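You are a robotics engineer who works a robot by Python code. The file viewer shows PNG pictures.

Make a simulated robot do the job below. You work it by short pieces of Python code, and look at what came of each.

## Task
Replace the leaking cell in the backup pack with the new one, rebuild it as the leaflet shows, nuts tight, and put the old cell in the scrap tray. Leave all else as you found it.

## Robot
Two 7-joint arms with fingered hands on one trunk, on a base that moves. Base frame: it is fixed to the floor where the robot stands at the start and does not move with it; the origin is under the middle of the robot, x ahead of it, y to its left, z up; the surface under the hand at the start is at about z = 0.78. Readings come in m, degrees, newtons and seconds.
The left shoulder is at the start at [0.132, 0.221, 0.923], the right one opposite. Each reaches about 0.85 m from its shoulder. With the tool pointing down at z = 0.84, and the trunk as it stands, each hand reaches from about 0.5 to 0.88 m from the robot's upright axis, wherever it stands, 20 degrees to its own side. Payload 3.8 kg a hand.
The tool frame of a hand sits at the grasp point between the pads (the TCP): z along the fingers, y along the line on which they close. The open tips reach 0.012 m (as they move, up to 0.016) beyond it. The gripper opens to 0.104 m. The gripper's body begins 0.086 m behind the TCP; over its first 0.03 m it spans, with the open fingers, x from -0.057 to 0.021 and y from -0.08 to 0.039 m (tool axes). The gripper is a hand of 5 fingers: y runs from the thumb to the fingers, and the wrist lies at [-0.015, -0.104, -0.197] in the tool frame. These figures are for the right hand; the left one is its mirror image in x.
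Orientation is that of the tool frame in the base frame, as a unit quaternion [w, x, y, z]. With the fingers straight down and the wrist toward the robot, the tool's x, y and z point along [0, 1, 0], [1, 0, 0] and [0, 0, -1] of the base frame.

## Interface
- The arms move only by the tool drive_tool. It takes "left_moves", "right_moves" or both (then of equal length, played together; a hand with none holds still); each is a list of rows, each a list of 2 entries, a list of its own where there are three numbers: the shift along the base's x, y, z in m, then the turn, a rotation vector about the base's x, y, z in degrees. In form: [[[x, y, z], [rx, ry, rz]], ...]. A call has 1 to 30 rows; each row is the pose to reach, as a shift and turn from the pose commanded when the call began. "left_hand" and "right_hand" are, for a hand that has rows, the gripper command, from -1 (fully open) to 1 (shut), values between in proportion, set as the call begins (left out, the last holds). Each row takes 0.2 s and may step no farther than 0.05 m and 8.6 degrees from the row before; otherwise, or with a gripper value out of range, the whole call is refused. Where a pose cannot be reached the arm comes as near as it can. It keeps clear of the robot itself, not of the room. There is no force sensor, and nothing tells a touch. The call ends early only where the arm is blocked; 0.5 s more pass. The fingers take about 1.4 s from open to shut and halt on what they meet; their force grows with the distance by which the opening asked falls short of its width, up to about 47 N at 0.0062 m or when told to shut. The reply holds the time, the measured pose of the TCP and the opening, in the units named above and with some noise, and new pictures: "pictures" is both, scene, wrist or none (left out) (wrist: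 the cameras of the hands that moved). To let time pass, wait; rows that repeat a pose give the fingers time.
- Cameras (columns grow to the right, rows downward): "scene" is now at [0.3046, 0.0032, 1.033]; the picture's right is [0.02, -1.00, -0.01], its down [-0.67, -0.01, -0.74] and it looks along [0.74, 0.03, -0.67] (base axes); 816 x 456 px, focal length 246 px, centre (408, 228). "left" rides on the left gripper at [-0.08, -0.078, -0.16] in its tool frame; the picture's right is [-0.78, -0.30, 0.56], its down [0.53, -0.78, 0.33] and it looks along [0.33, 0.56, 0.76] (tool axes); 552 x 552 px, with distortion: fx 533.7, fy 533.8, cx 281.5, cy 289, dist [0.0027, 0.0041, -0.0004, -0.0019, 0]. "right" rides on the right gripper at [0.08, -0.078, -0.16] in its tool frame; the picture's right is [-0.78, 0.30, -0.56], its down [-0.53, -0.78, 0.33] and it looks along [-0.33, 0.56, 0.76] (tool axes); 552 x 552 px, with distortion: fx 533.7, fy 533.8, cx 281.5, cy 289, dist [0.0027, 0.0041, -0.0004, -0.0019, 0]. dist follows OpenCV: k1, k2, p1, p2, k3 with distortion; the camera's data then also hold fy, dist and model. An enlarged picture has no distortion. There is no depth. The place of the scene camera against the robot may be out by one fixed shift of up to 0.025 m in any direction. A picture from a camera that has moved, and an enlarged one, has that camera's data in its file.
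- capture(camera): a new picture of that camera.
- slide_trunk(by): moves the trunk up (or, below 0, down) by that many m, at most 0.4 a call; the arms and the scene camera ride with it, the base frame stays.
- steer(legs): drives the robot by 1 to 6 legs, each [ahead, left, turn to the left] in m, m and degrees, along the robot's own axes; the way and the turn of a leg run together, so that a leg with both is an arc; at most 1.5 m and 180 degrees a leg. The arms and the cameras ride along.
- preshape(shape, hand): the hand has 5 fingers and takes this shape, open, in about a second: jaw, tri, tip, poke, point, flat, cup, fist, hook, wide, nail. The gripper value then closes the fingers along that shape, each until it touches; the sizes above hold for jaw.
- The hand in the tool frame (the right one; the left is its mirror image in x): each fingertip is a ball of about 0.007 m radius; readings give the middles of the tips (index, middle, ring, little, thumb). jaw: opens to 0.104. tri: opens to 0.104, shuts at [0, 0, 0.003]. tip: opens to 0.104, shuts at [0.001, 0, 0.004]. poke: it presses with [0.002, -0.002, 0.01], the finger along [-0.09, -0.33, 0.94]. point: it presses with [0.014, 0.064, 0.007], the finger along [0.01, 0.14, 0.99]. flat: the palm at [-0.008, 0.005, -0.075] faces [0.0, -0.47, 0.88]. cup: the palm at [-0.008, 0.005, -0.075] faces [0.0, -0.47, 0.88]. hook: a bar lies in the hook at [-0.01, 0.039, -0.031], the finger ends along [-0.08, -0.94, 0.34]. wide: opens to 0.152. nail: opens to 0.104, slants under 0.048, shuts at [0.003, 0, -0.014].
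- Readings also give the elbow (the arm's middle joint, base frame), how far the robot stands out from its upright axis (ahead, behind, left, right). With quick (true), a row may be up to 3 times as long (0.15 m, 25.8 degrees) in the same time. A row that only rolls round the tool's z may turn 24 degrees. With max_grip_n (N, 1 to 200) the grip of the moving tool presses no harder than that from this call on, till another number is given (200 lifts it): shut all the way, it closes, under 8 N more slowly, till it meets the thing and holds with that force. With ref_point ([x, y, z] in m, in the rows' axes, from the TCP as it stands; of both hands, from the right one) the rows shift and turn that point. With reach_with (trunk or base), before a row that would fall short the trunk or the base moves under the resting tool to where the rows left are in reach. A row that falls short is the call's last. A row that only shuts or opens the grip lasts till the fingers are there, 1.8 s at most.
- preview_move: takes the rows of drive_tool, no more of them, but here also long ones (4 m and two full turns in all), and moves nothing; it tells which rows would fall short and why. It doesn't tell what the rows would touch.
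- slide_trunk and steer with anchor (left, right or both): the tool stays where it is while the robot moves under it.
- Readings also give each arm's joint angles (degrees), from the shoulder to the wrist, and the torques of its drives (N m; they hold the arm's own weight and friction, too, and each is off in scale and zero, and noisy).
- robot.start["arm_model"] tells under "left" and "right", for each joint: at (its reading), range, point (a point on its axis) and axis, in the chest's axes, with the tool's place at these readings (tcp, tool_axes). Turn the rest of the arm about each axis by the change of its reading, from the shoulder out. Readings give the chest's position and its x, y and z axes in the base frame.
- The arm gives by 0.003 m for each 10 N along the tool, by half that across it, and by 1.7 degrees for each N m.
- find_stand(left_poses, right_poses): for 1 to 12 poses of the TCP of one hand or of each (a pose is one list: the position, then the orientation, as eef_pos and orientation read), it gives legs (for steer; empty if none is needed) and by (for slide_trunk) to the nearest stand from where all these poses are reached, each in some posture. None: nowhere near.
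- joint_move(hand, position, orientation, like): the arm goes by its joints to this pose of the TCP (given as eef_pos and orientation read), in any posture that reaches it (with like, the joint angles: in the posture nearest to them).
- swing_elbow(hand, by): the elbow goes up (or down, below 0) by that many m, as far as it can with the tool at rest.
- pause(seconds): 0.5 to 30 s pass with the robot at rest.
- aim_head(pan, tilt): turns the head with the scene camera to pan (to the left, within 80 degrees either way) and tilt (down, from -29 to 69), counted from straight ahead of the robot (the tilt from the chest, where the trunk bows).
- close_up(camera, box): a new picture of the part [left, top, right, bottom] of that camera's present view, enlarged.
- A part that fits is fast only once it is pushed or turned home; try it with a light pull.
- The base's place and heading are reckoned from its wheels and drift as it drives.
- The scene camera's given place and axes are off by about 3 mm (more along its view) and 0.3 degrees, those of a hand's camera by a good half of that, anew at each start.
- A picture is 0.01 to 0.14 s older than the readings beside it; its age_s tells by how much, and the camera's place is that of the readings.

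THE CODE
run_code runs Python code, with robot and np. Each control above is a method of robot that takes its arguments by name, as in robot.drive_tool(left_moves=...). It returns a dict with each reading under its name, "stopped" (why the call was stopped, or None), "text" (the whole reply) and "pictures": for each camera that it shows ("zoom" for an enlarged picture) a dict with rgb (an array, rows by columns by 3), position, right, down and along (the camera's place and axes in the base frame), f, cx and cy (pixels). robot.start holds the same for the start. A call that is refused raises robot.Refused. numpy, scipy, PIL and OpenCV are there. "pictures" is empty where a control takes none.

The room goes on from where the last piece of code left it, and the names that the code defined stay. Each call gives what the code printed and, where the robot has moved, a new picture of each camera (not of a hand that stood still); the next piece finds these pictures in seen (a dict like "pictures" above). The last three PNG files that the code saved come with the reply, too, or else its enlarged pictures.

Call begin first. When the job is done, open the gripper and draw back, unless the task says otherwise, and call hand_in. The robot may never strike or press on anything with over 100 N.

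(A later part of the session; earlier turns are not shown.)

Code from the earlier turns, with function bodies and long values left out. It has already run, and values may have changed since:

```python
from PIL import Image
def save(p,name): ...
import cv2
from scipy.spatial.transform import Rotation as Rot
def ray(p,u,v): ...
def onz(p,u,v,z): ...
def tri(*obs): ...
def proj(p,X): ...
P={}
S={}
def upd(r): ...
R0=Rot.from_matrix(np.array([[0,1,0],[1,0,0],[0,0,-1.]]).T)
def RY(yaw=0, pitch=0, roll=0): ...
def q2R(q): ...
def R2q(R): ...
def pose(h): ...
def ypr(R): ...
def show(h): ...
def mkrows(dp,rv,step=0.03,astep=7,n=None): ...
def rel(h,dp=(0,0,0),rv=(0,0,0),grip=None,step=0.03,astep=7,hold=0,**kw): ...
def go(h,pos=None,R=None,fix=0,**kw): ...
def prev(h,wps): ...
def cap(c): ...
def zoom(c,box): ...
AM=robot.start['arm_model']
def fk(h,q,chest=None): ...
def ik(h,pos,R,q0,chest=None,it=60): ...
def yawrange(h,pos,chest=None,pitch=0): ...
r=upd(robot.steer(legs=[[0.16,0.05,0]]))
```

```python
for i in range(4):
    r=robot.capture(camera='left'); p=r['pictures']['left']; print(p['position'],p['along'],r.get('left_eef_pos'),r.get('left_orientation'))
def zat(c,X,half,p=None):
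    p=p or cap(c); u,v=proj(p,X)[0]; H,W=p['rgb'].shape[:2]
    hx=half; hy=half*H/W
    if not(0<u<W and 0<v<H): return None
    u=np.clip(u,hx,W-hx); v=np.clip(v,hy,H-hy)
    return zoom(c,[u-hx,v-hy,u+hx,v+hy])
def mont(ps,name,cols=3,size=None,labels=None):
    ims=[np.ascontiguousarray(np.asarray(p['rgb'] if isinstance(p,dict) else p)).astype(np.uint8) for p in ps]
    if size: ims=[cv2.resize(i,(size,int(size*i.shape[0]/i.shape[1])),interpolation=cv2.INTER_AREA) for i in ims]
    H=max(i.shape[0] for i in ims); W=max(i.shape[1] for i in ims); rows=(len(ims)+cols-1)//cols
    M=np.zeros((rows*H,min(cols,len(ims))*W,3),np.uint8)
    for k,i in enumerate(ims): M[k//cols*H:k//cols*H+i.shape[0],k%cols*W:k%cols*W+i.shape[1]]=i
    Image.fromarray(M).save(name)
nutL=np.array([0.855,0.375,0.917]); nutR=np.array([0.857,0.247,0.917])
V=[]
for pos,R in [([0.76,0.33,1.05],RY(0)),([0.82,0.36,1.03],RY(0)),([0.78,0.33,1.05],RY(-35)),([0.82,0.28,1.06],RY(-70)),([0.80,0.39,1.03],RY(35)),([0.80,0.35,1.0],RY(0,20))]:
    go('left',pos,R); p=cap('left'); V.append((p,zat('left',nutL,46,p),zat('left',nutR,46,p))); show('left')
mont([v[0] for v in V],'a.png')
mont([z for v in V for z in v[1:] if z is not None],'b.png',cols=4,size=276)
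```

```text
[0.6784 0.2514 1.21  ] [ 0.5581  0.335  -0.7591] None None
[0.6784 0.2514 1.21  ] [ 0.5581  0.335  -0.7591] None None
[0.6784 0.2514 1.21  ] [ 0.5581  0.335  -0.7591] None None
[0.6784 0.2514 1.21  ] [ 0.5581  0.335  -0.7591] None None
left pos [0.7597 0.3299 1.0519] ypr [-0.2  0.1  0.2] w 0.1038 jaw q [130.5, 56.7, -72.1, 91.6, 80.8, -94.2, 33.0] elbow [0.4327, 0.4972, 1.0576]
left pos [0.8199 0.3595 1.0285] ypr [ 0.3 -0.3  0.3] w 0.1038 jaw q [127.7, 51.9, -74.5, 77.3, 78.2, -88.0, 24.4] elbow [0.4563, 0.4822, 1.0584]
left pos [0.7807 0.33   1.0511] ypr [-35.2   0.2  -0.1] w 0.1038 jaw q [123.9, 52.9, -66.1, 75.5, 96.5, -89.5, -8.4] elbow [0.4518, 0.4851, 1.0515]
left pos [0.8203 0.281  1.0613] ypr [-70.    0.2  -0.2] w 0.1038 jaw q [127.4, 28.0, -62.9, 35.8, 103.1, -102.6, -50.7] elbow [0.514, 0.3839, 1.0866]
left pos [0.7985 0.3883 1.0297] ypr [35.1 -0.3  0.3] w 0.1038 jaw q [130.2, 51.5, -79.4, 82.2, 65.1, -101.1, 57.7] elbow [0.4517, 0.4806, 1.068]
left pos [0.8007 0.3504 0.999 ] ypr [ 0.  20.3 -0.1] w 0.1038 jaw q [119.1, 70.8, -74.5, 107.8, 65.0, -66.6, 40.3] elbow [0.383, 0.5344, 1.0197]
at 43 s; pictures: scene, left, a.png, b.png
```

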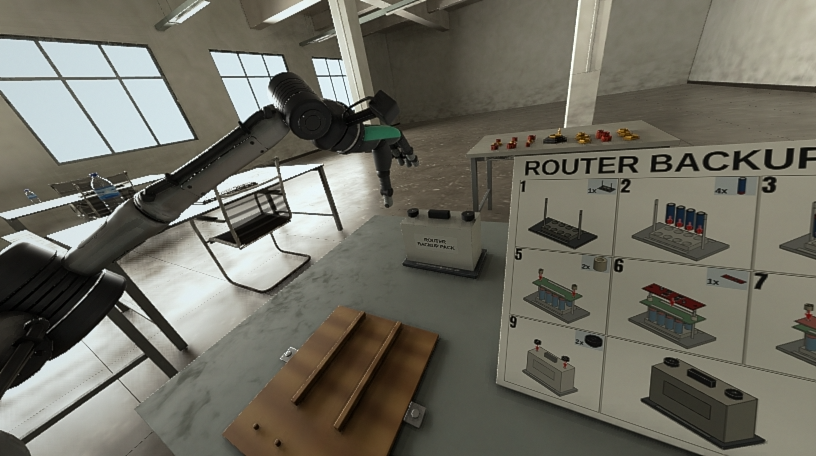

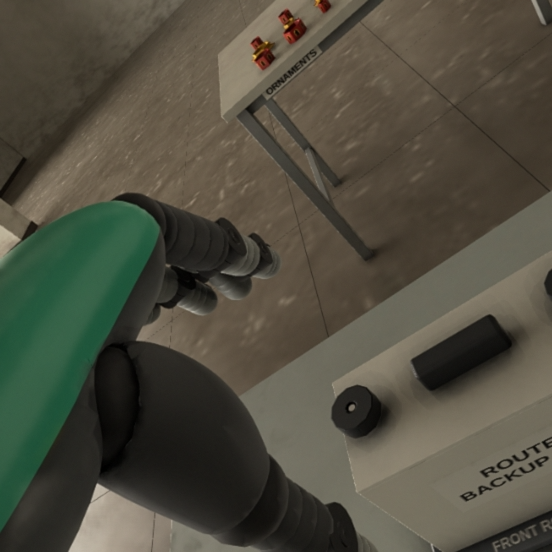

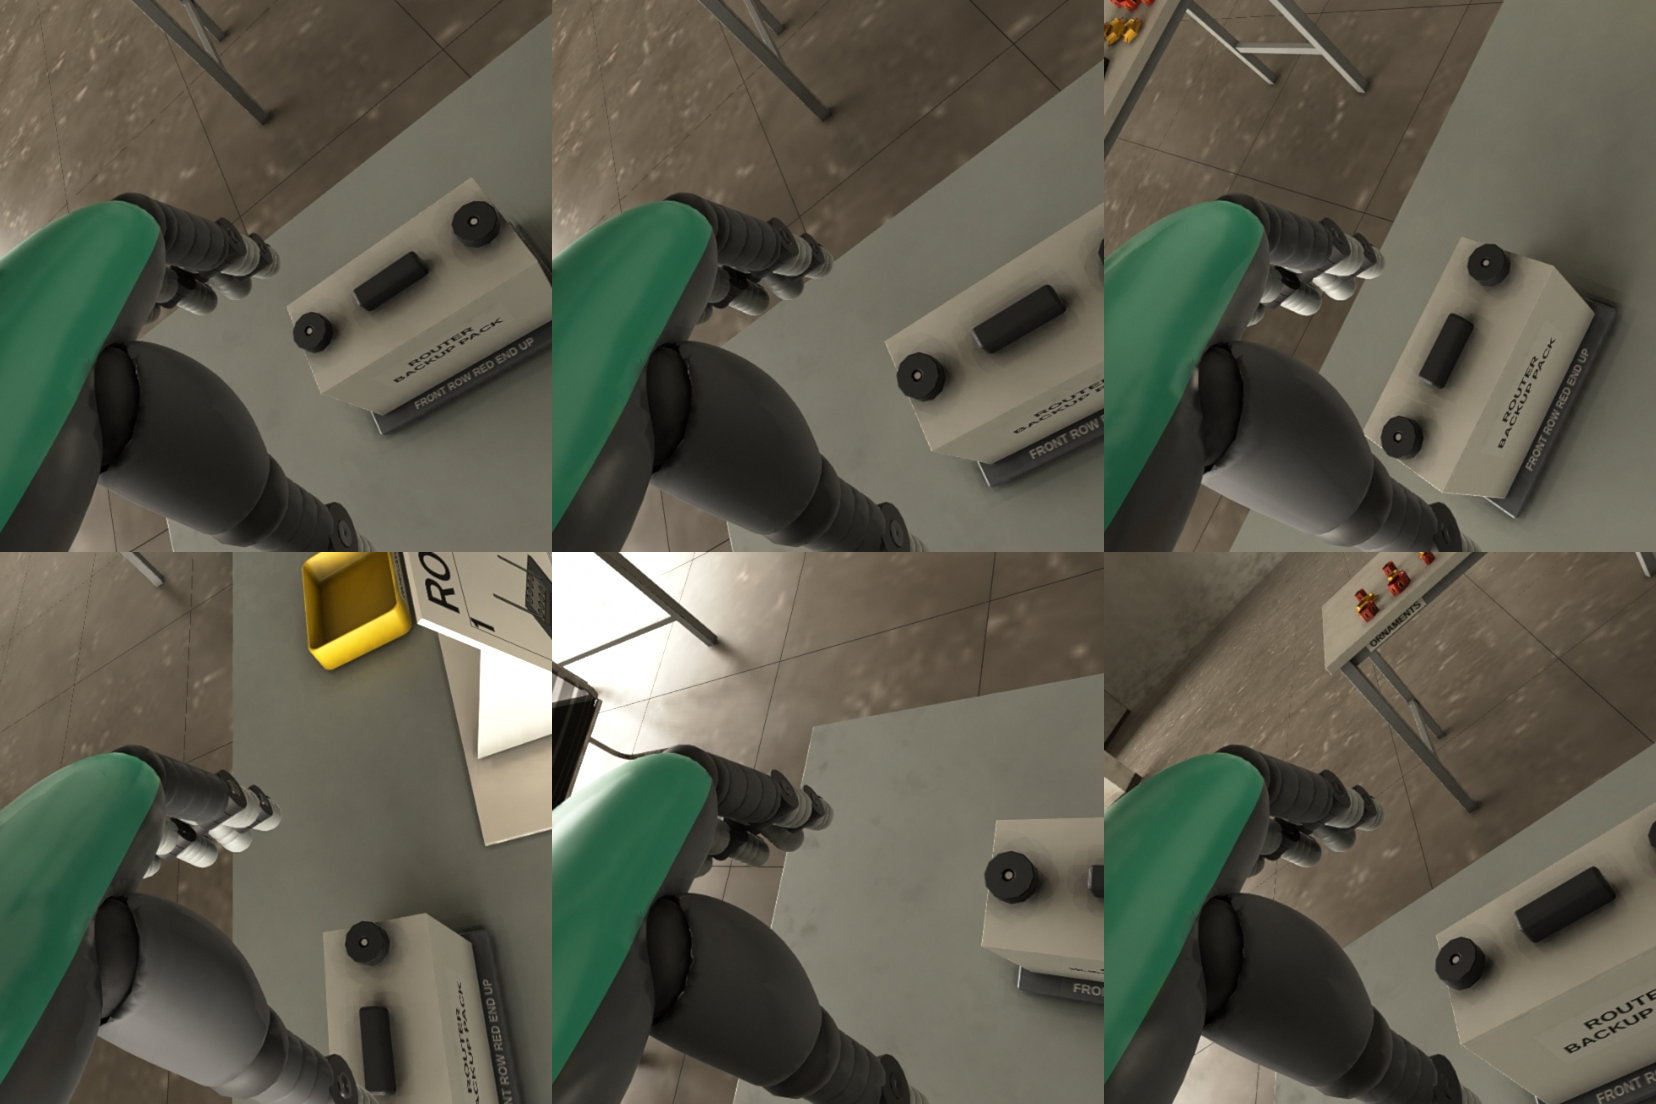

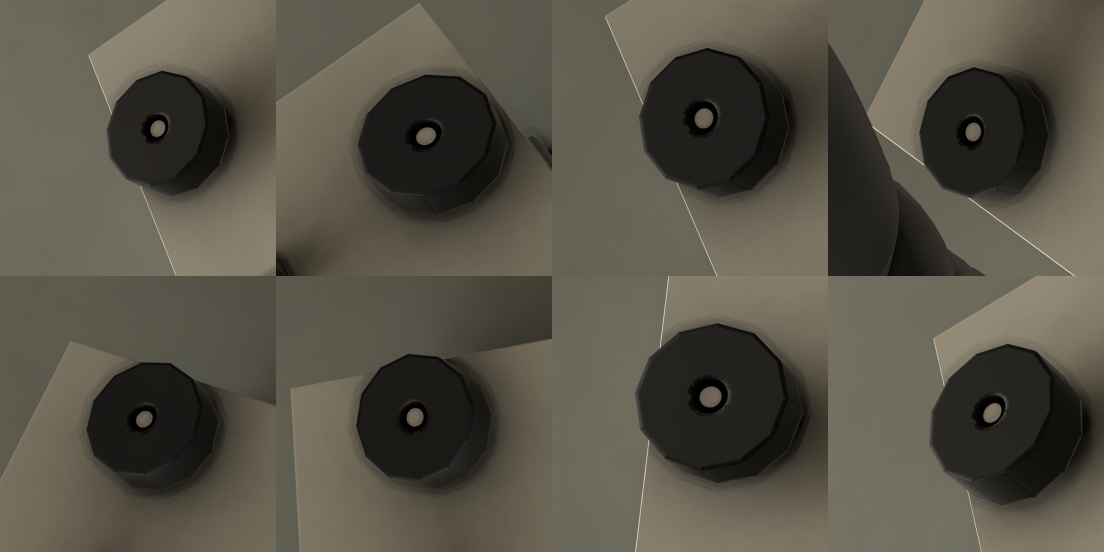

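```python
from scipy import ndimage as ndi
from scipy.optimize import least_squares
def gray(p): return np.asarray(p['rgb']).astype(float).mean(2)
def blob(p,u,v,rad=40,thr=None,dark=False):
    g=gray(p); g=-g if dark else g
    yy,xx=np.mgrid[:g.shape[0],:g.shape[1]]; m=(xx-u)**2+(yy-v)**2<rad**2
    if thr is None:
        c=np.median(g[int(v)-2:int(v)+3,int(u)-2:int(u)+3]); thr=(c+np.percentile(g[m],15))/2
    L,n=ndi.label((g>thr)&m); k=L[int(v),int(u)]
    if k==0: return None
    ys,xs=np.nonzero(ndi.binary_fill_holes(L==k)); return xs.mean(),ys.mean(),len(xs)
zs=[(j,z) for v in V for j,z in enumerate(v[1:]) if z is not None]
g0=[(158,129),(426-276,136),(704-552,118),(973-828,131),(144,419-276),(415-276,417-276),(710-552,397-276),(992-828,412-276)]
ob={0:[],1:[]}
for (j,z),(u,v) in zip(zs,g0):
    b=blob(z,u*2,v*2); print(j,b,z['f'],z['cx'],z['cy']); ob[j].append((z,b[0],b[1]))
print(tri(*ob[0]),tri(*ob[1]))
v=[x[0] for x in V]
print('cover BL',tri((v[0],287,305),(v[1],884-552,342),(v[2],1365-1104,437),(v[4],996-552,821-552),(v[5],1436-1104,936-552)))
print('cover FL',tri((v[0],321,393),(v[1],931-552,451),(v[2],1442-1104,493),(v[4],981-552,946-552),(v[5],1460-1104,1043-552)))
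print('cover BR',tri((v[0],472,178),(v[2],1461-1104,237),(v[3],323,932-552)))
print('cover FR',tri((v[2],1554-1104,266),(v[3],427,914-552)))
print('base FL bottom',tri((v[0],383,434),(v[1],991-552,486),(v[2],1514-1104,517),(v[4],1018-552,992-552)))
print('cover FL bottom',tri((v[0],382,414),(v[1],983-552,460),(v[2],1505-1104,498)))
```

```text
0 (np.float64(315.2815405046481), np.float64(256.8698539176627), 753) 3200.1 146.7 6.0
1 (np.float64(299.54452690166977), np.float64(271.9619666048238), 1078) 3194.2 -853.9 676.7
0 (np.float64(303.35873287671234), np.float64(236.38955479452054), 1168) 3197.2 -201.0 -281.6
0 (np.float64(290.0869565217391), np.float64(263.46488294314383), 897) 3197.2 212.4 -622.7
1 (np.float64(288.2183770883055), np.float64(285.9343675417661), 838) 3197.2 -314.8 443.6
1 (np.float64(277.64839710444676), np.float64(282.1178903826267), 967) 3194.2 -218.5 -322.9
0 (np.float64(316.67247386759584), np.float64(241.37073170731708), 1435) 3194.2 -734.1 36.0
0 (np.float64(328.277516462841), np.float64(273.3330197554092), 1063) 3197.2 -93.2 -437.3
(array([0.8613, 0.3748, 0.906 ]), [0.6, 0.4, 0.4, 0.6, 0.3]) (array([0.8627, 0.2448, 0.9054]), [0.2, 0.2, 0.2])
cover BL (array([0.9001, 0.3923, 0.889 ]), [2.1, 0.8, 2.8, 0.7, 1.1])
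cover FL (array([0.8231, 0.3904, 0.8917]), [0.9, 0.4, 0.8, 0.7, 0.5])
cover BR (array([0.9001, 0.2299, 0.8922]), [0.5, 0.7, 0.4])
cover FR (array([0.8222, 0.2303, 0.8957]), [0.3, 0.3])
base FL bottom (array([0.8084, 0.3961, 0.7929]), [1.4, 1.5, 1.2, 1.7])
cover FL bottom (array([0.8306, 0.396 , 0.7711]), [0.3, 3.1, 2.7])
at 43 s; pictures: none, as the robot has not moved
```

```python
go('left',[0.76,0.33,1.04],RY(0))
upd(robot.aim_head(pan=35,tilt=0))
FT={};ims=[]
for sh in('tri','tip','nail'):
    upd(robot.preshape(shape=sh,hand='left'))
    for g in(-1,0,0.3,0.5,0.65,0.8,1):
        rel('left',grip=g,hold=1)
        FT[sh,g]=(S['left_width'],np.array(S['left_fingertips'])); print(sh,g,S['left_width'],S['left_fingertips'])
        if g==0.5: ims.append((cap('left'),zat('scene',pose('left')[0]+[0,0,0.03],70)))
mont([i[0] for i in ims],'a.png'); mont([i[1] for i in ims],'b.png',cols=2)
```

```text
tri -1 0.1021 [[-0.0081, 0.0581, 0.0027], [0.0095, 0.0595, 0.0042], [0.0254, -0.0082, -0.0548], [0.0367, -0.0075, -0.0614], [0.0004, -0.06, 0.0017]]
tri 0 0.0506 [[-0.0095, 0.0326, 0.004], [0.0091, 0.0332, 0.0042], [0.0245, -0.0067, -0.055], [0.0372, -0.0083, -0.0611], [-0.0004, -0.0334, 0.0023]]
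tri 0.3 0.0355 [[-0.0089, 0.0254, 0.0035], [0.0076, 0.0248, 0.0045], [0.0245, -0.0067, -0.055], [0.0361, -0.0079, -0.0626], [-0.0004, -0.0261, 0.0042]]
tri 0.5 0.0238 [[-0.0091, 0.0208, 0.0044], [0.0083, 0.0202, 0.0043], [0.0248, -0.007, -0.0553], [0.0361, -0.0079, -0.0626], [0.0006, -0.0206, 0.0031]]
tri 0.65 0.0154 [[-0.0076, 0.0152, 0.004], [0.0093, 0.0156, 0.0036], [0.0255, -0.0069, -0.0549], [0.0361, -0.0079, -0.0626], [0.0004, -0.0155, 0.0029]]
tri 0.8 0.0086 [[-0.0087, 0.012, 0.0046], [0.0091, 0.0112, 0.0045], [0.0255, -0.0069, -0.0549], [0.0374, -0.0081, -0.0627], [0.0009, -0.0122, 0.0031]]
tri 1 0.0001 [[-0.008, -0.0009, 0.0022], [0.0098, 0.0018, 0.0009], [0.0255, -0.0067, -0.0599], [0.0362, -0.0077, -0.0646], [-0.0005, 0.003, -0.0011]]
tip -1 0.1 [[-0.0003, 0.0541, 0.0031], [0.0092, -0.0042, -0.0468], [0.0253, -0.0068, -0.0553], [0.0363, -0.008, -0.0629], [0.0007, -0.0597, 0.0021]]
tip 0 0.0524 [[0.0001, 0.0329, 0.0043], [0.0092, -0.0042, -0.0468], [0.0253, -0.0068, -0.0553], [0.0363, -0.008, -0.0629], [0.0001, -0.0333, 0.0032]]
tip 0.3 0.0342 [[0.0004, 0.0251, 0.0035], [0.0092, -0.0042, -0.0468], [0.0253, -0.0065, -0.056], [0.0363, -0.008, -0.0629], [0.0005, -0.0254, 0.0029]]
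tip 0.5 0.026 [[-0.0004, 0.0206, 0.0035], [0.0089, -0.0031, -0.0469], [0.0251, -0.0067, -0.0553], [0.0363, -0.008, -0.0629], [0.0003, -0.0209, 0.0028]]
tip 0.65 0.0194 [[-0.0002, 0.0164, 0.0028], [0.0087, -0.0041, -0.0475], [0.0251, -0.0067, -0.0553], [0.0363, -0.008, -0.0629], [0.0001, -0.0159, 0.0037]]
tip 0.8 0.0118 [[-0.0018, 0.0074, 0.0022], [0.0087, -0.0041, -0.0475], [0.0251, -0.0067, -0.0553], [0.0374, -0.0084, -0.0624], [-0.0004, -0.0075, 0.0019]]
tip 1 0.0 [[-0.0018, 0.0051, 0.0052], [0.0092, -0.0038, -0.0505], [0.0244, -0.0069, -0.0577], [0.0359, -0.008, -0.0639], [0.0043, 0.0011, 0.0005]]
nail -1 0.0921 [[-0.001, 0.0593, 0.0025], [0.0095, -0.0037, -0.0472], [0.0254, -0.0074, -0.0556], [0.0363, -0.0079, -0.0627], [0.0006, -0.0585, 0.0003]]
nail 0 0.0523 [[-0.0002, 0.0331, -0.0101], [0.0093, -0.0025, -0.0466], [0.0249, -0.0067, -0.0562], [0.0363, -0.0079, -0.0627], [-0.0008, -0.034, -0.0117]]
nail 0.3 0.0365 [[-0.0018, 0.0249, -0.0131], [0.0088, -0.0041, -0.0475], [0.0242, -0.0069, -0.0552], [0.0368, -0.0084, -0.0625], [-0.002, -0.0257, -0.0147]]
nail 0.5 0.0263 [[-0.0022, 0.0197, -0.0137], [0.0088, -0.0041, -0.0475], [0.0242, -0.0069, -0.0552], [0.0364, -0.0077, -0.062], [-0.002, -0.0196, -0.0152]]
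nail 0.65 0.0172 [[-0.0028, 0.0161, -0.0142], [0.0096, -0.0033, -0.0465], [0.0242, -0.0069, -0.0552], [0.0364, -0.0077, -0.062], [-0.0029, -0.0158, -0.0158]]
nail 0.8 0.0103 [[-0.0039, 0.0122, -0.0137], [0.0096, -0.0033, -0.0465], [0.0247, -0.0071, -0.0561], [0.0364, -0.0077, -0.062], [-0.0034, -0.0138, -0.0164]]
nail 1 0.0 [[-0.0051, 0.0026, -0.0142], [0.0083, -0.004, -0.05], [0.0242, -0.0072, -0.0577], [0.0357, -0.0082, -0.064], [-0.0018, -0.0057, -0.0159]]
at 72 s; pictures: scene, left, a.png, b.png
```

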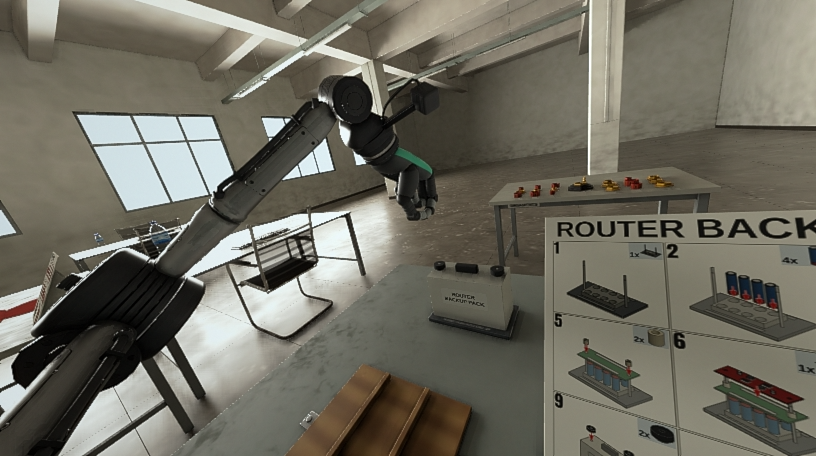

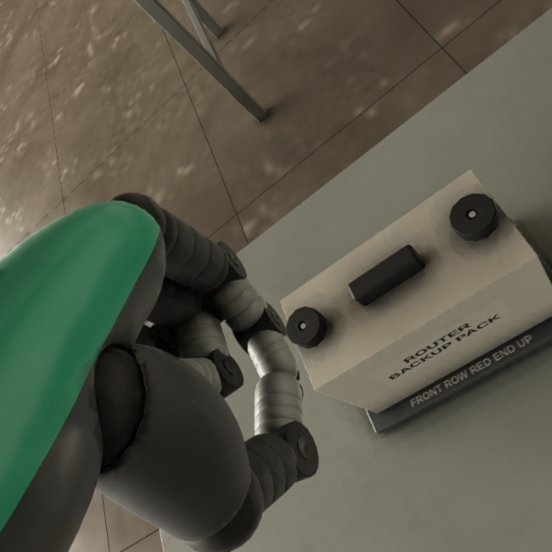

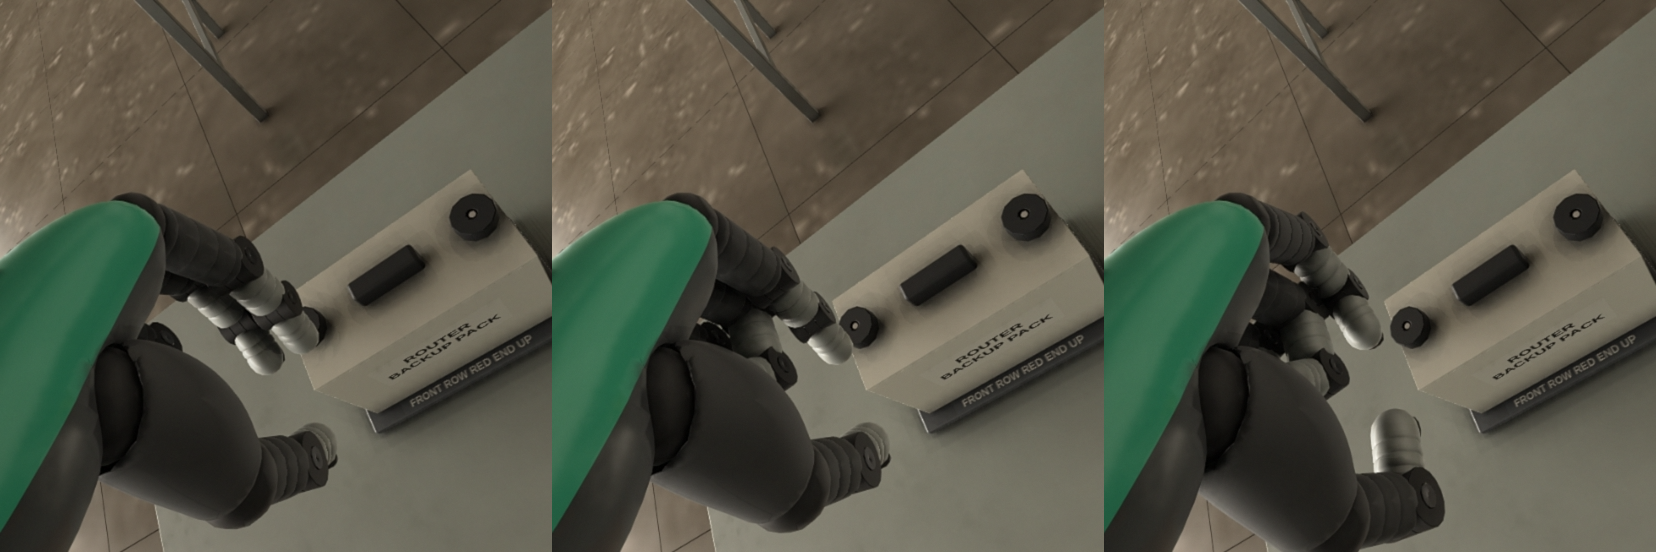

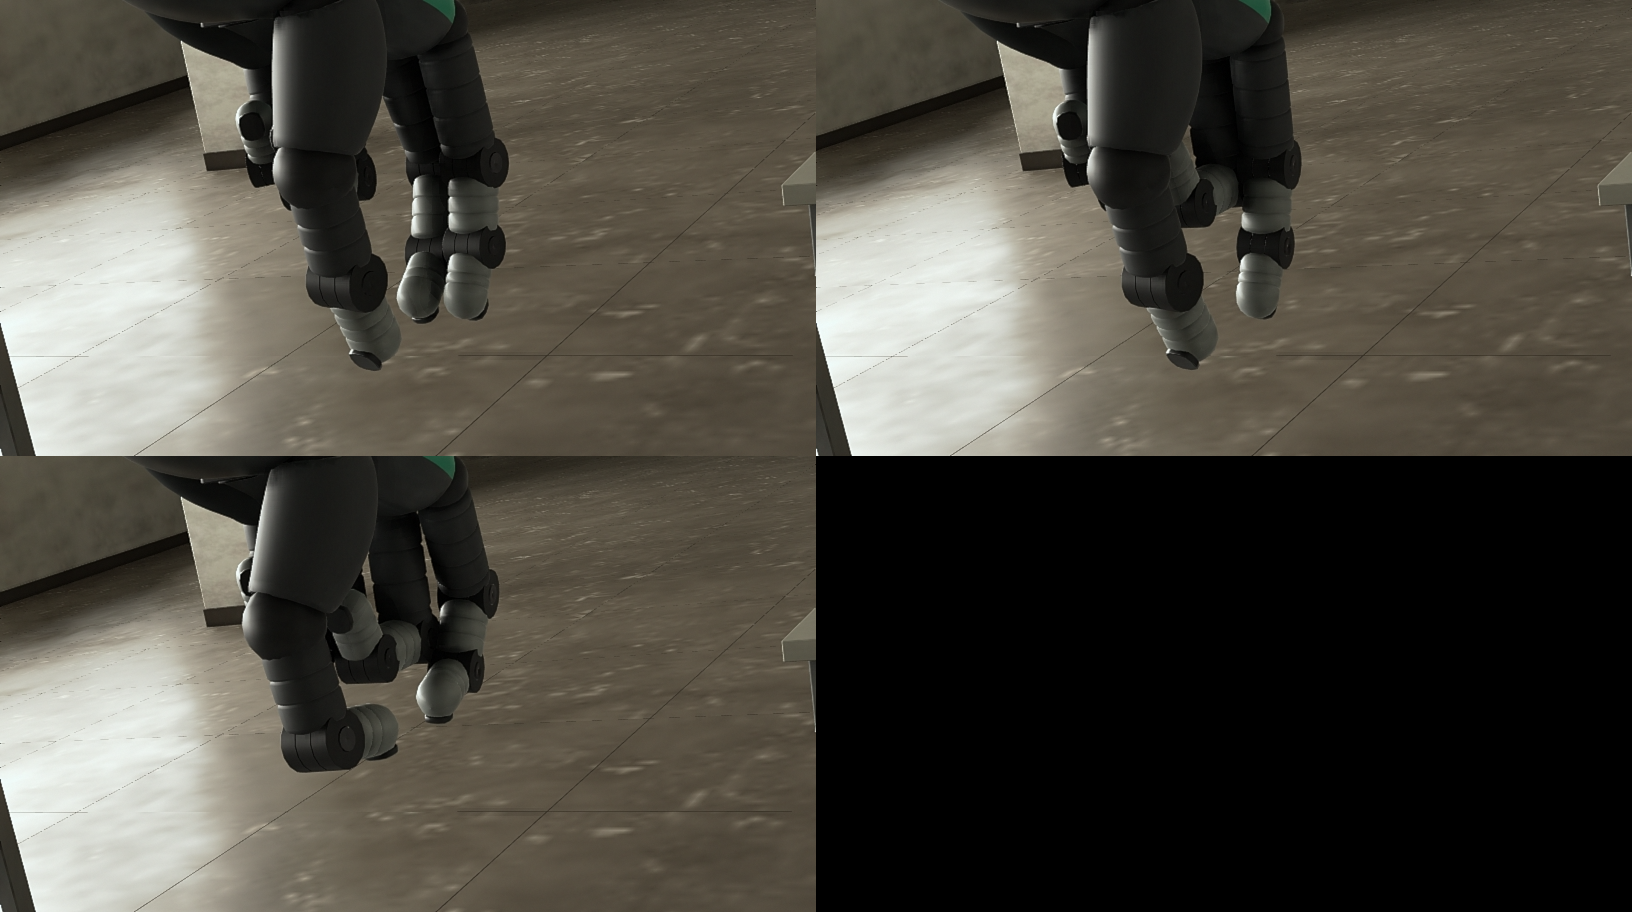

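```python
rel('left',grip=0.2)
upd(robot.preshape(shape='tri',hand='left'))
rel('left',grip=0.2)
def draw(p,pts=None,lines=None,col=(255,0,0),im=None,rad=2):
    im=np.ascontiguousarray(np.asarray(p['rgb']).astype(np.uint8)).copy() if im is None else im
    if pts is not None:
        for u,v in proj(p,pts): cv2.circle(im,(int(round(u*16)),int(round(v*16))),rad*16,col,-1,cv2.LINE_AA,4)
    for L in (lines or []):
        uv=proj(p,L); cv2.polylines(im,[np.round(uv*16).astype(np.int32)],False,col,1,cv2.LINE_AA,4)
    return im
def circ(c,r,n=36): 
    a=np.linspace(0,2*np.pi,n+1); return np.array(c)+r*np.stack([np.cos(a),np.sin(a),0*a],1)
def rect(c,dx,dy,yaw=0):
    return np.array(c)+Rot.from_euler('z',yaw,degrees=True).apply(np.array([[1,1,0],[1,-1,0],[-1,-1,0],[-1,1,0],[1,1,0]])*[dx/2,dy/2,0])
C=np.array([0.862,0.3098,0.892])
z1=zat('left',C+[0,0,0.01],120)
upd(robot.aim_head(pan=30,tilt=10))
z2=zat('scene',C+[0,0,-0.04],100)
L=[rect(C,0.078,0.161,0.6),rect(C+[0,0,0.016],0.016,0.05,0.6),rect(C,0.016,0.05,0.6),circ([0.8627,0.2448,0.905],0.013),circ([0.8627,0.2448,0.892],0.013),circ([0.8613,0.3748,0.905],0.013)]
mont([draw(z1,lines=L),z2],'a.png')
```

```text
at 77 s; pictures: scene, left, a.png
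```

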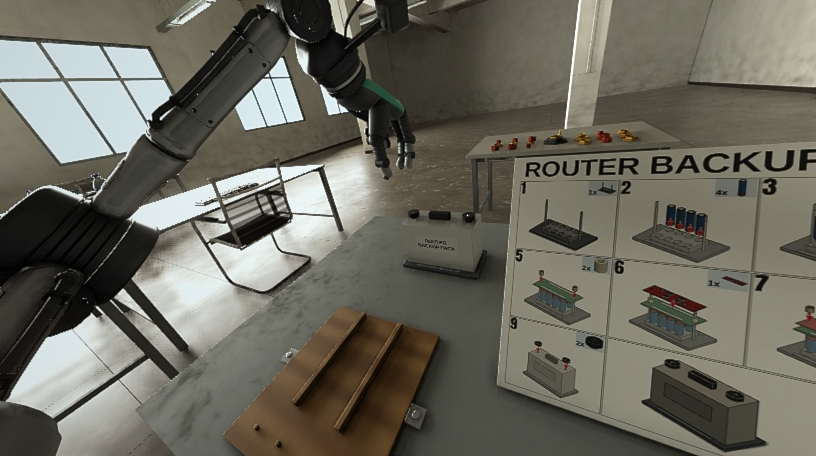

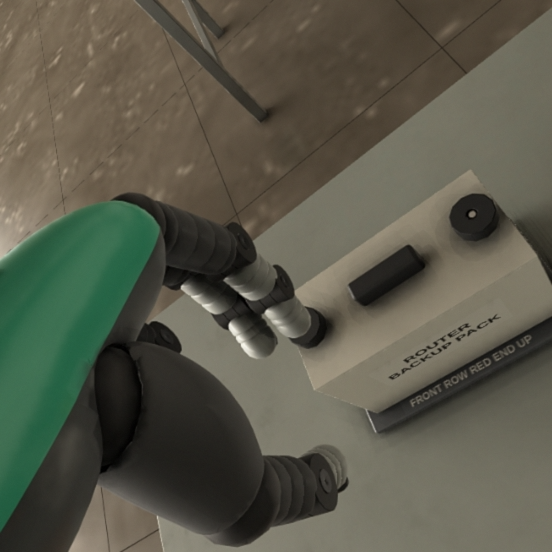

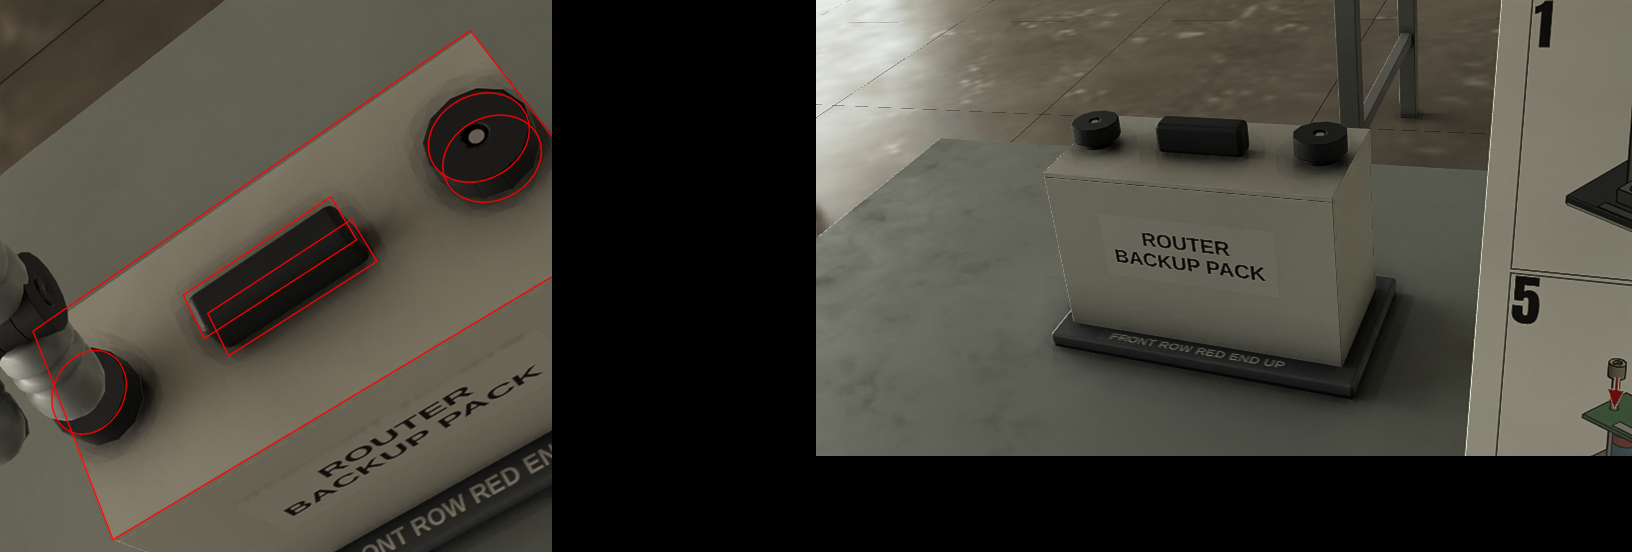

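```python
PACK0=dict(c=C.copy(),yaw=0.6,robot=S['robot x, y, heading'])
go('left',[C[0],C[1],0.94],RY(0.6),fix=1); show('left')
go('left',[C[0],C[1],0.9065],RY(0.6),fix=1,step=0.012); show('left')
z1=zat('left',C+[0,0,0.01],120); z2=zat('scene',C+[0,0,0.0],68)
mont([z1,z2],'a.png')
print(S['left_joint torques'])
```

```text
left pos [0.8625 0.3122 0.9409] ypr [ 0.6  0.2 -0.1] w 0.0415 tri q [122.9, 47.8, -83.5, 78.4, 75.7, -75.4, 32.2] elbow [0.4777, 0.4674, 1.0363]
left pos [0.8616 0.3104 0.9082] ypr [ 0.8 -0.2  0.3] w 0.0415 tri q [119.7, 48.8, -84.0, 80.8, 73.6, -73.3, 34.4] elbow [0.4758, 0.4723, 1.0241]
[16.08, -0.99, 8.42, -0.27, -0.35, 0.74, -0.24]
at 81 s; pictures: scene, left, a.png
```

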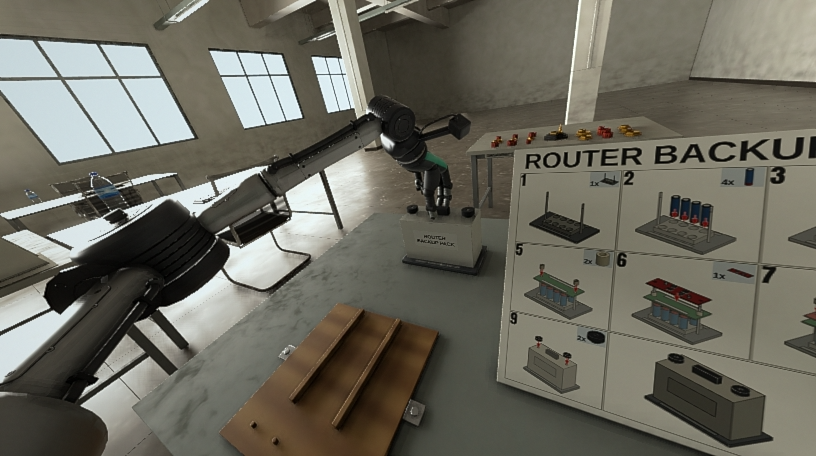

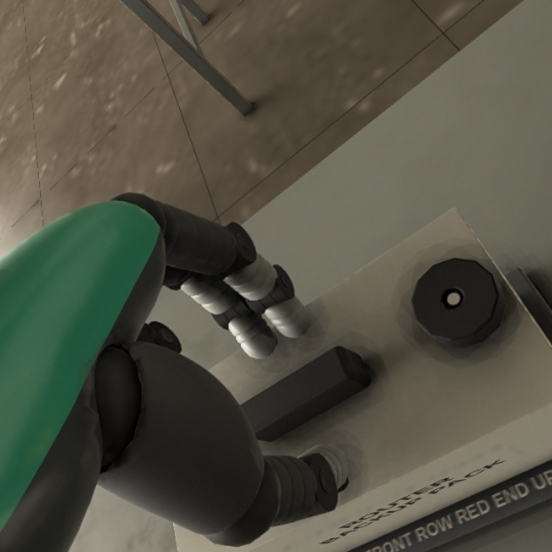

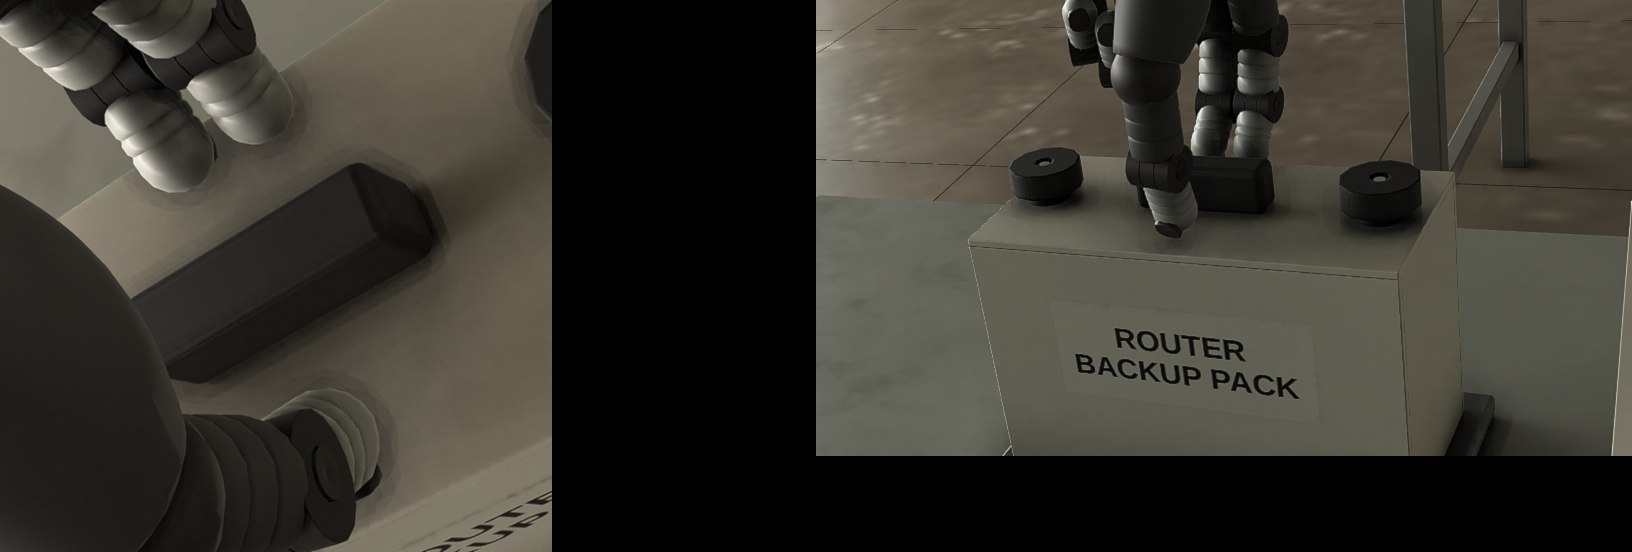

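```python
for i in range(6):
    r=upd(robot.pause(seconds=0.5)); p=cap('left'); print(S['left_eef_pos'],ypr(pose('left')[1]).round(2),p['position'],p['along'],S['chest position'],S['left_joint torques'])
rel('left',[0,0,-0.002]); print('moved')
for i in range(4):
    p=cap('left'); print(S['left_eef_pos'],ypr(pose('left')[1]).round(2),p['position'],p['along'],S['chest position'],S['left_joint torques']); r=upd(robot.pause(seconds=0.5)); 
```

```text
[0.864, 0.3076, 0.9081] [ 0.65 -0.16  0.  ] [0.7867 0.2274 1.0673] [ 0.551   0.341  -0.7616] [0.2269, 0.052, 1.0004] [16.14, -0.25, 8.04, 0.02, -0.41, 0.64, -0.22]
[0.864, 0.3077, 0.908] [ 0.65 -0.16  0.  ] [0.7868 0.2275 1.0673] [ 0.5509  0.3411 -0.7617] [0.2269, 0.052, 1.0004] [16.3, -0.6, 8.04, 0.04, -0.42, 0.63, -0.22]
[0.864, 0.3077, 0.908] [ 0.65 -0.16  0.  ] [0.7868 0.2275 1.0673] [ 0.5509  0.3411 -0.7617] [0.2269, 0.052, 1.0004] [16.27, -0.71, 8.05, 0.02, -0.41, 0.65, -0.22]
[0.864, 0.3077, 0.908] [ 0.65 -0.16  0.  ] [0.7868 0.2275 1.0673] [ 0.5509  0.3411 -0.7617] [0.2269, 0.052, 1.0003] [16.34, -0.72, 8.08, 0.06, -0.4, 0.66, -0.22]
[0.864, 0.3077, 0.908] [ 0.65 -0.16  0.  ] [0.7868 0.2275 1.0673] [ 0.5509  0.3411 -0.7617] [0.2269, 0.052, 1.0003] [16.22, -0.65, 8.06, 0.02, -0.39, 0.66, -0.22]
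[0.864, 0.3077, 0.908] [ 0.65 -0.16  0.  ] [0.7868 0.2275 1.0673] [ 0.5509  0.3411 -0.7617] [0.2269, 0.052, 1.0004] [16.22, -0.61, 8.05, 0.03, -0.41, 0.64, -0.21]
moved
[0.8644, 0.3098, 0.9058] [ 0.65 -0.16  0.  ] [0.7888 0.2281 1.0661] [ 0.5502  0.3406 -0.7624] [0.227, 0.052, 1.0003] [16.18, -0.77, 7.96, 0.06, -0.45, 0.67, -0.22]
[0.8643, 0.3098, 0.9059] [ 0.65 -0.16  0.  ] [0.7886 0.2281 1.0662] [ 0.5505  0.3406 -0.7622] [0.2269, 0.052, 1.0003] [16.29, -0.08, 8.05, 0.16, -0.41, 0.64, -0.22]
[0.8643, 0.3099, 0.9059] [ 0.65 -0.16  0.  ] [0.7886 0.2282 1.0662] [ 0.5505  0.3407 -0.7622] [0.2269, 0.052, 1.0003] [16.36, -0.34, 8.08, 0.06, -0.41, 0.65, -0.23]
[0.8643, 0.3099, 0.9059] [ 0.65 -0.16  0.  ] [0.7886 0.2282 1.0662] [ 0.5505  0.3407 -0.7622] [0.2269, 0.052, 1.0003] [16.28, -0.63, 8.08, 0.11, -0.4, 0.65, -0.24]
at 86 s; pictures: scene
```

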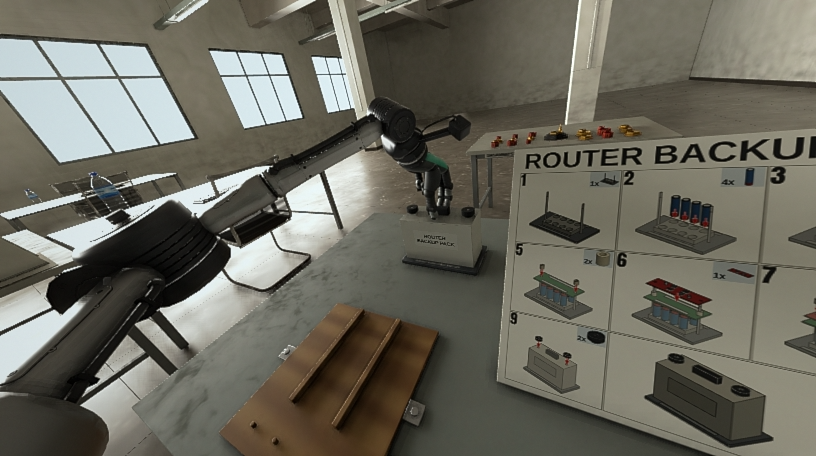

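```python
def st(t=0.5): return upd(robot.pause(seconds=t))
def go(h,pos=None,R=None,fix=0,tol=0.0004,atol=0.3,verb=False,**kw):
    p,Rc=pose(h)
    pos=p if pos is None else np.array(pos,float); R=Rc if R is None else R
    r=rel(h,pos-p,(R*Rc.inv()).as_rotvec(degrees=True),**kw); st()
    for i in range(fix):
        if r.get('stopped'): break
        p,Rc=pose(h); e=pos-p; a=(R*Rc.inv()).as_rotvec(degrees=True)
        if verb: print('  err',(e*1000).round(1),a.round(2))
        if np.linalg.norm(e)<tol and np.linalg.norm(a)<atol: break
        r=rel(h,e,a if np.linalg.norm(a)>=atol*0.7 else (0,0,0),n2=True) if False else rel(h,e,a if np.linalg.norm(a)>=atol*0.7 else (0,0,0),hold=1); st()
    return r
go('left',[C[0],C[1],0.9058],RY(0.6),fix=4,verb=True); show('left')
t0=np.array(S['left_joint torques'])
rel('left',grip=1,hold=3); st(); show('left'); print(S['left_fingertips'])
za=zat('scene',C+[0,0,-0.05],90)
rel('left',[0,0,0.012],step=0.003); st(); show('left'); print(S['left_fingertips'], np.array(S['left_joint torques'])-t0)
z1=zat('left',C+[0,0,0.02],120); z2=zat('scene',C+[0,0,-0.05],90)
mont([za,z2,z1],'a.png',cols=2)
```

```text
err [0.1 1.6 0.2] [ 0.   -0.16 -0.05]
  err [-1.1 -0.4 -0.6] [ 0.   -0.16 -0.05]
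  err [ 0.1 -0.7  0.7] [ 0.   -0.16 -0.05]
  err [0.4 1.1 0.4] [ 0.   -0.16 -0.05]
left pos [0.8624 0.309  0.9053] ypr [ 0.6 -0.2  0. ] w 0.0415 tri q [119.3, 49.2, -83.6, 81.3, 73.5, -73.0, 34.3] elbow [0.4783, 0.4719, 1.026]
left pos [0.8627 0.3074 0.9054] ypr [ 0.6 -0.2  0. ] w 0.0001 tri q [119.3, 49.2, -83.7, 81.3, 73.5, -73.0, 34.3] elbow [0.4771, 0.4715, 1.0222]
[[-0.0022, -0.0162, -0.0074], [0.0089, -0.0215, -0.0102], [0.025, -0.0068, -0.0633], [0.0375, -0.0083, -0.0681], [-0.0004, 0.0321, -0.0172]]
left pos [0.8622 0.3106 0.9192] ypr [ 0.6 -0.2  0. ] w 0.0001 tri q [120.1, 48.9, -82.9, 80.6, 73.9, -74.3, 33.7] elbow [0.4751, 0.4699, 1.0269]
[[-0.0043, -0.0105, -0.001], [0.0096, -0.0135, -0.0064], [0.0245, -0.004, -0.0648], [0.0377, -0.0065, -0.069], [-0.0008, 0.0257, -0.0123]] [-0.15  0.13 -0.03 -0.05  0.02  0.    0.  ]
at 100 s; pictures: scene, left, a.png
```

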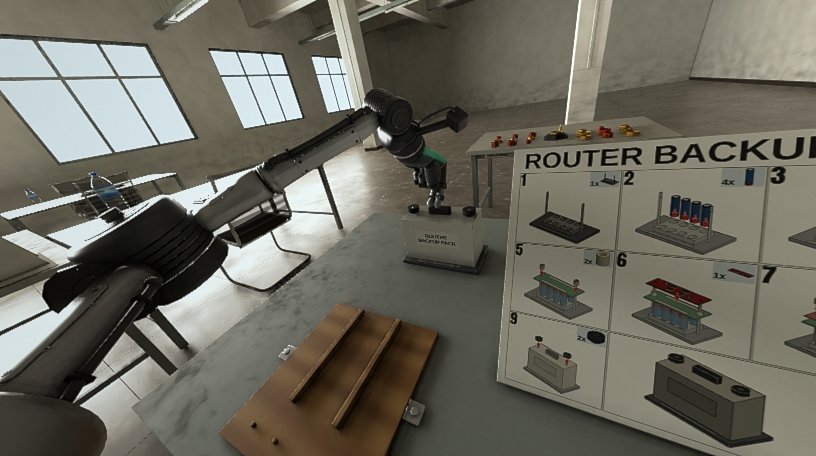

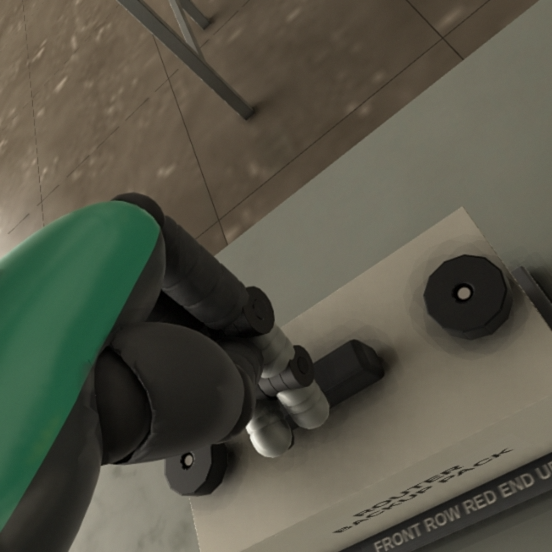

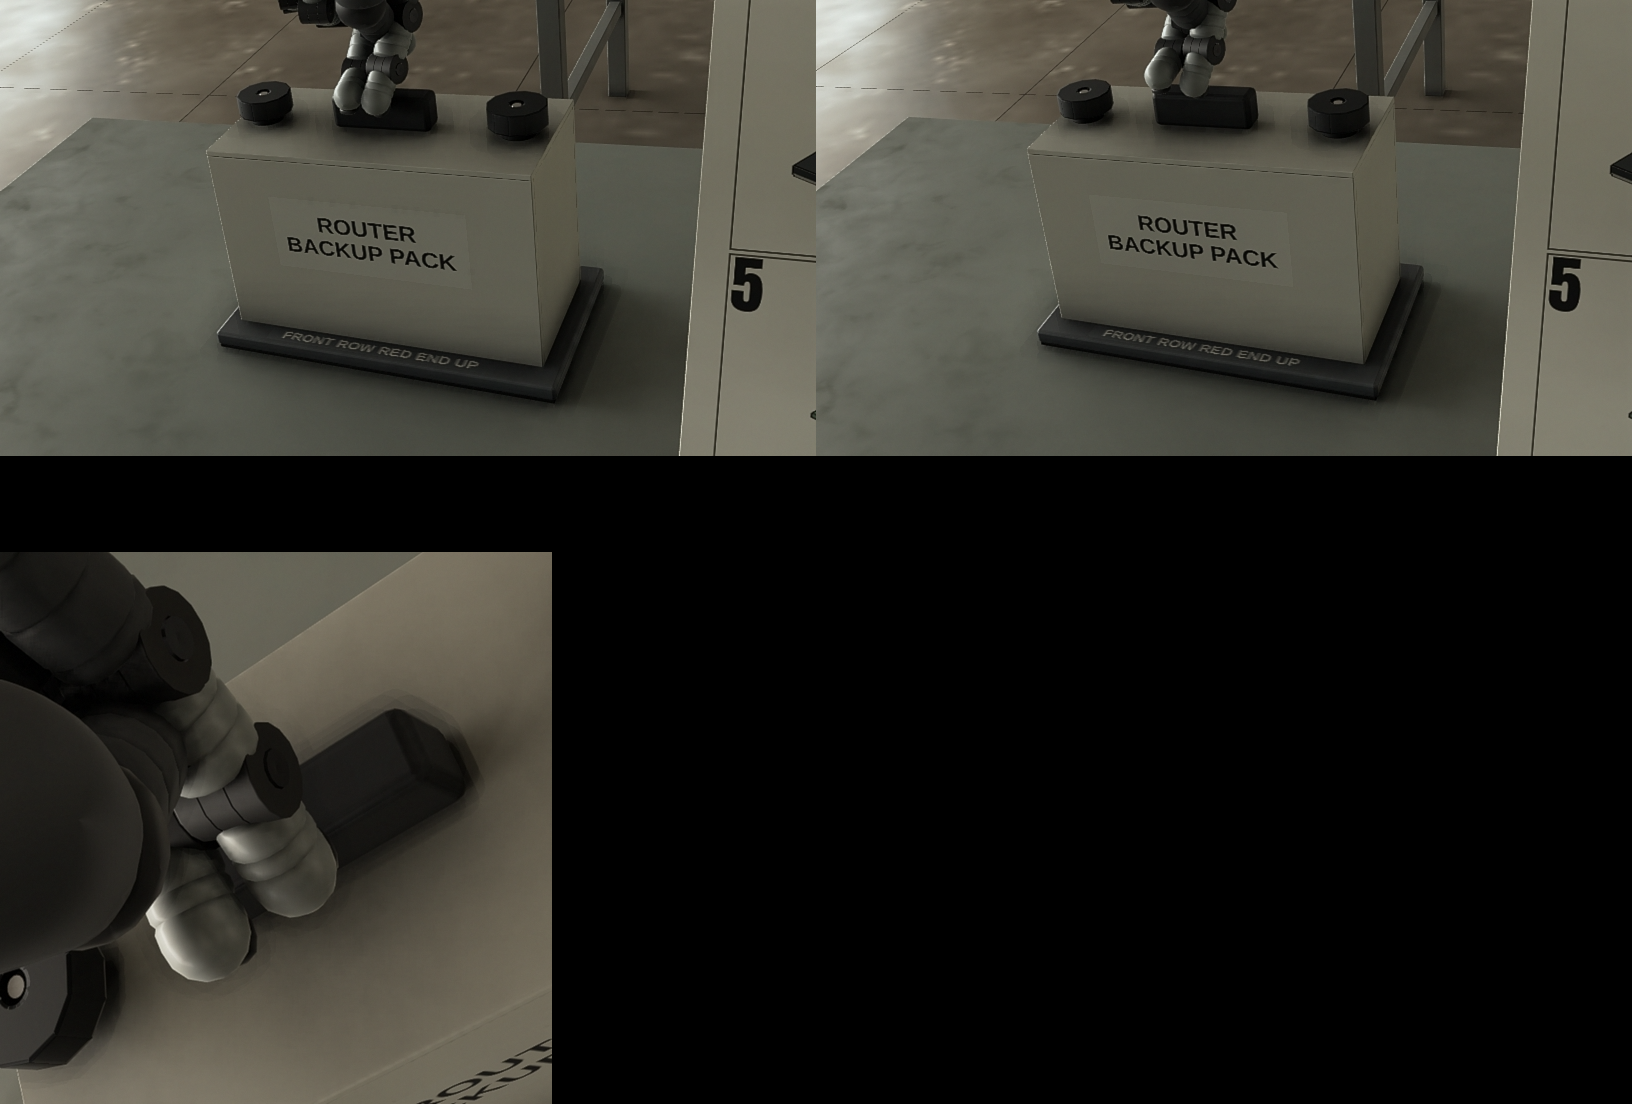

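```python
rel('left',[0,0,0.03]); rel('left',grip=0.2,hold=2); st(); show('left'); print(S['left_fingertips'])
def tips_view(c,guess,half=46,rad=40):
    p=cap(c); out=[]
    for X in guess:
        z=zat(c,X,half,p)
        out.append(z)
    return p,out
def findtip(z,X,win=60):
    # brightest small blob inside a dark ring near the predicted place
    u,v=proj(z,X)[0]; g=gray(z); s=z['f']/np.linalg.norm(np.array(X)-z['position'])*0.0012
    d=ndi.gaussian_filter(g,s*0.7)-ndi.gaussian_filter(g,s*2)
    yy,xx=np.mgrid[:g.shape[0],:g.shape[1]]; d[(xx-u)**2+(yy-v)**2>win**2]=-1e9
    v0,u0=np.unravel_index(d.argmax(),d.shape); b=blob(z,u0,v0,rad=s*2.6)
    return b
ob={0:[],1:[]};ims=[]
for pos,R in [([0.79,0.32,1.0],RY(0)),([0.80,0.32,1.02],RY(-35))]:
    go('left',pos,R); p=cap('left')
    for j,X in enumerate(([0.8613,0.3748,0.906],[0.8627,0.2448,0.9054])):
        z=zat('left',X,46,p)
        if z is None: continue
        b=findtip(z,X); print(j,b,onz(z,b[0],b[1],0.9057)); ims.append(draw(z,[X]))
mont(ims,'a.png',cols=4,size=276)
```

```text
left pos [0.8626 0.3114 0.9475] ypr [ 0.6 -0.2  0. ] w 0.0377 tri q [122.3, 47.2, -81.2, 77.6, 75.0, -77.4, 31.6] elbow [0.4789, 0.4657, 1.0379]
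[[-0.0079, 0.0278, 0.0041], [0.0094, 0.0278, 0.0044], [0.0247, -0.0068, -0.0544], [0.0364, -0.0077, -0.062], [0.0, -0.0279, 0.0032]]
0 (np.float64(213.10879284649778), np.float64(276.0144063586687), 2013) [0.8655 0.3816 0.9057]
1 (np.float64(270.8640054127199), np.float64(247.83220568335588), 1478) [0.8651 0.2438 0.9057]
0 (np.float64(297.7080103359173), np.float64(246.671834625323), 1161) [0.8607 0.371  0.9057]
1 (np.float64(247.57650542941758), np.float64(244.30898321816386), 1013) [0.8671 0.2426 0.9057]
at 110 s; pictures: scene, left, a.png
```

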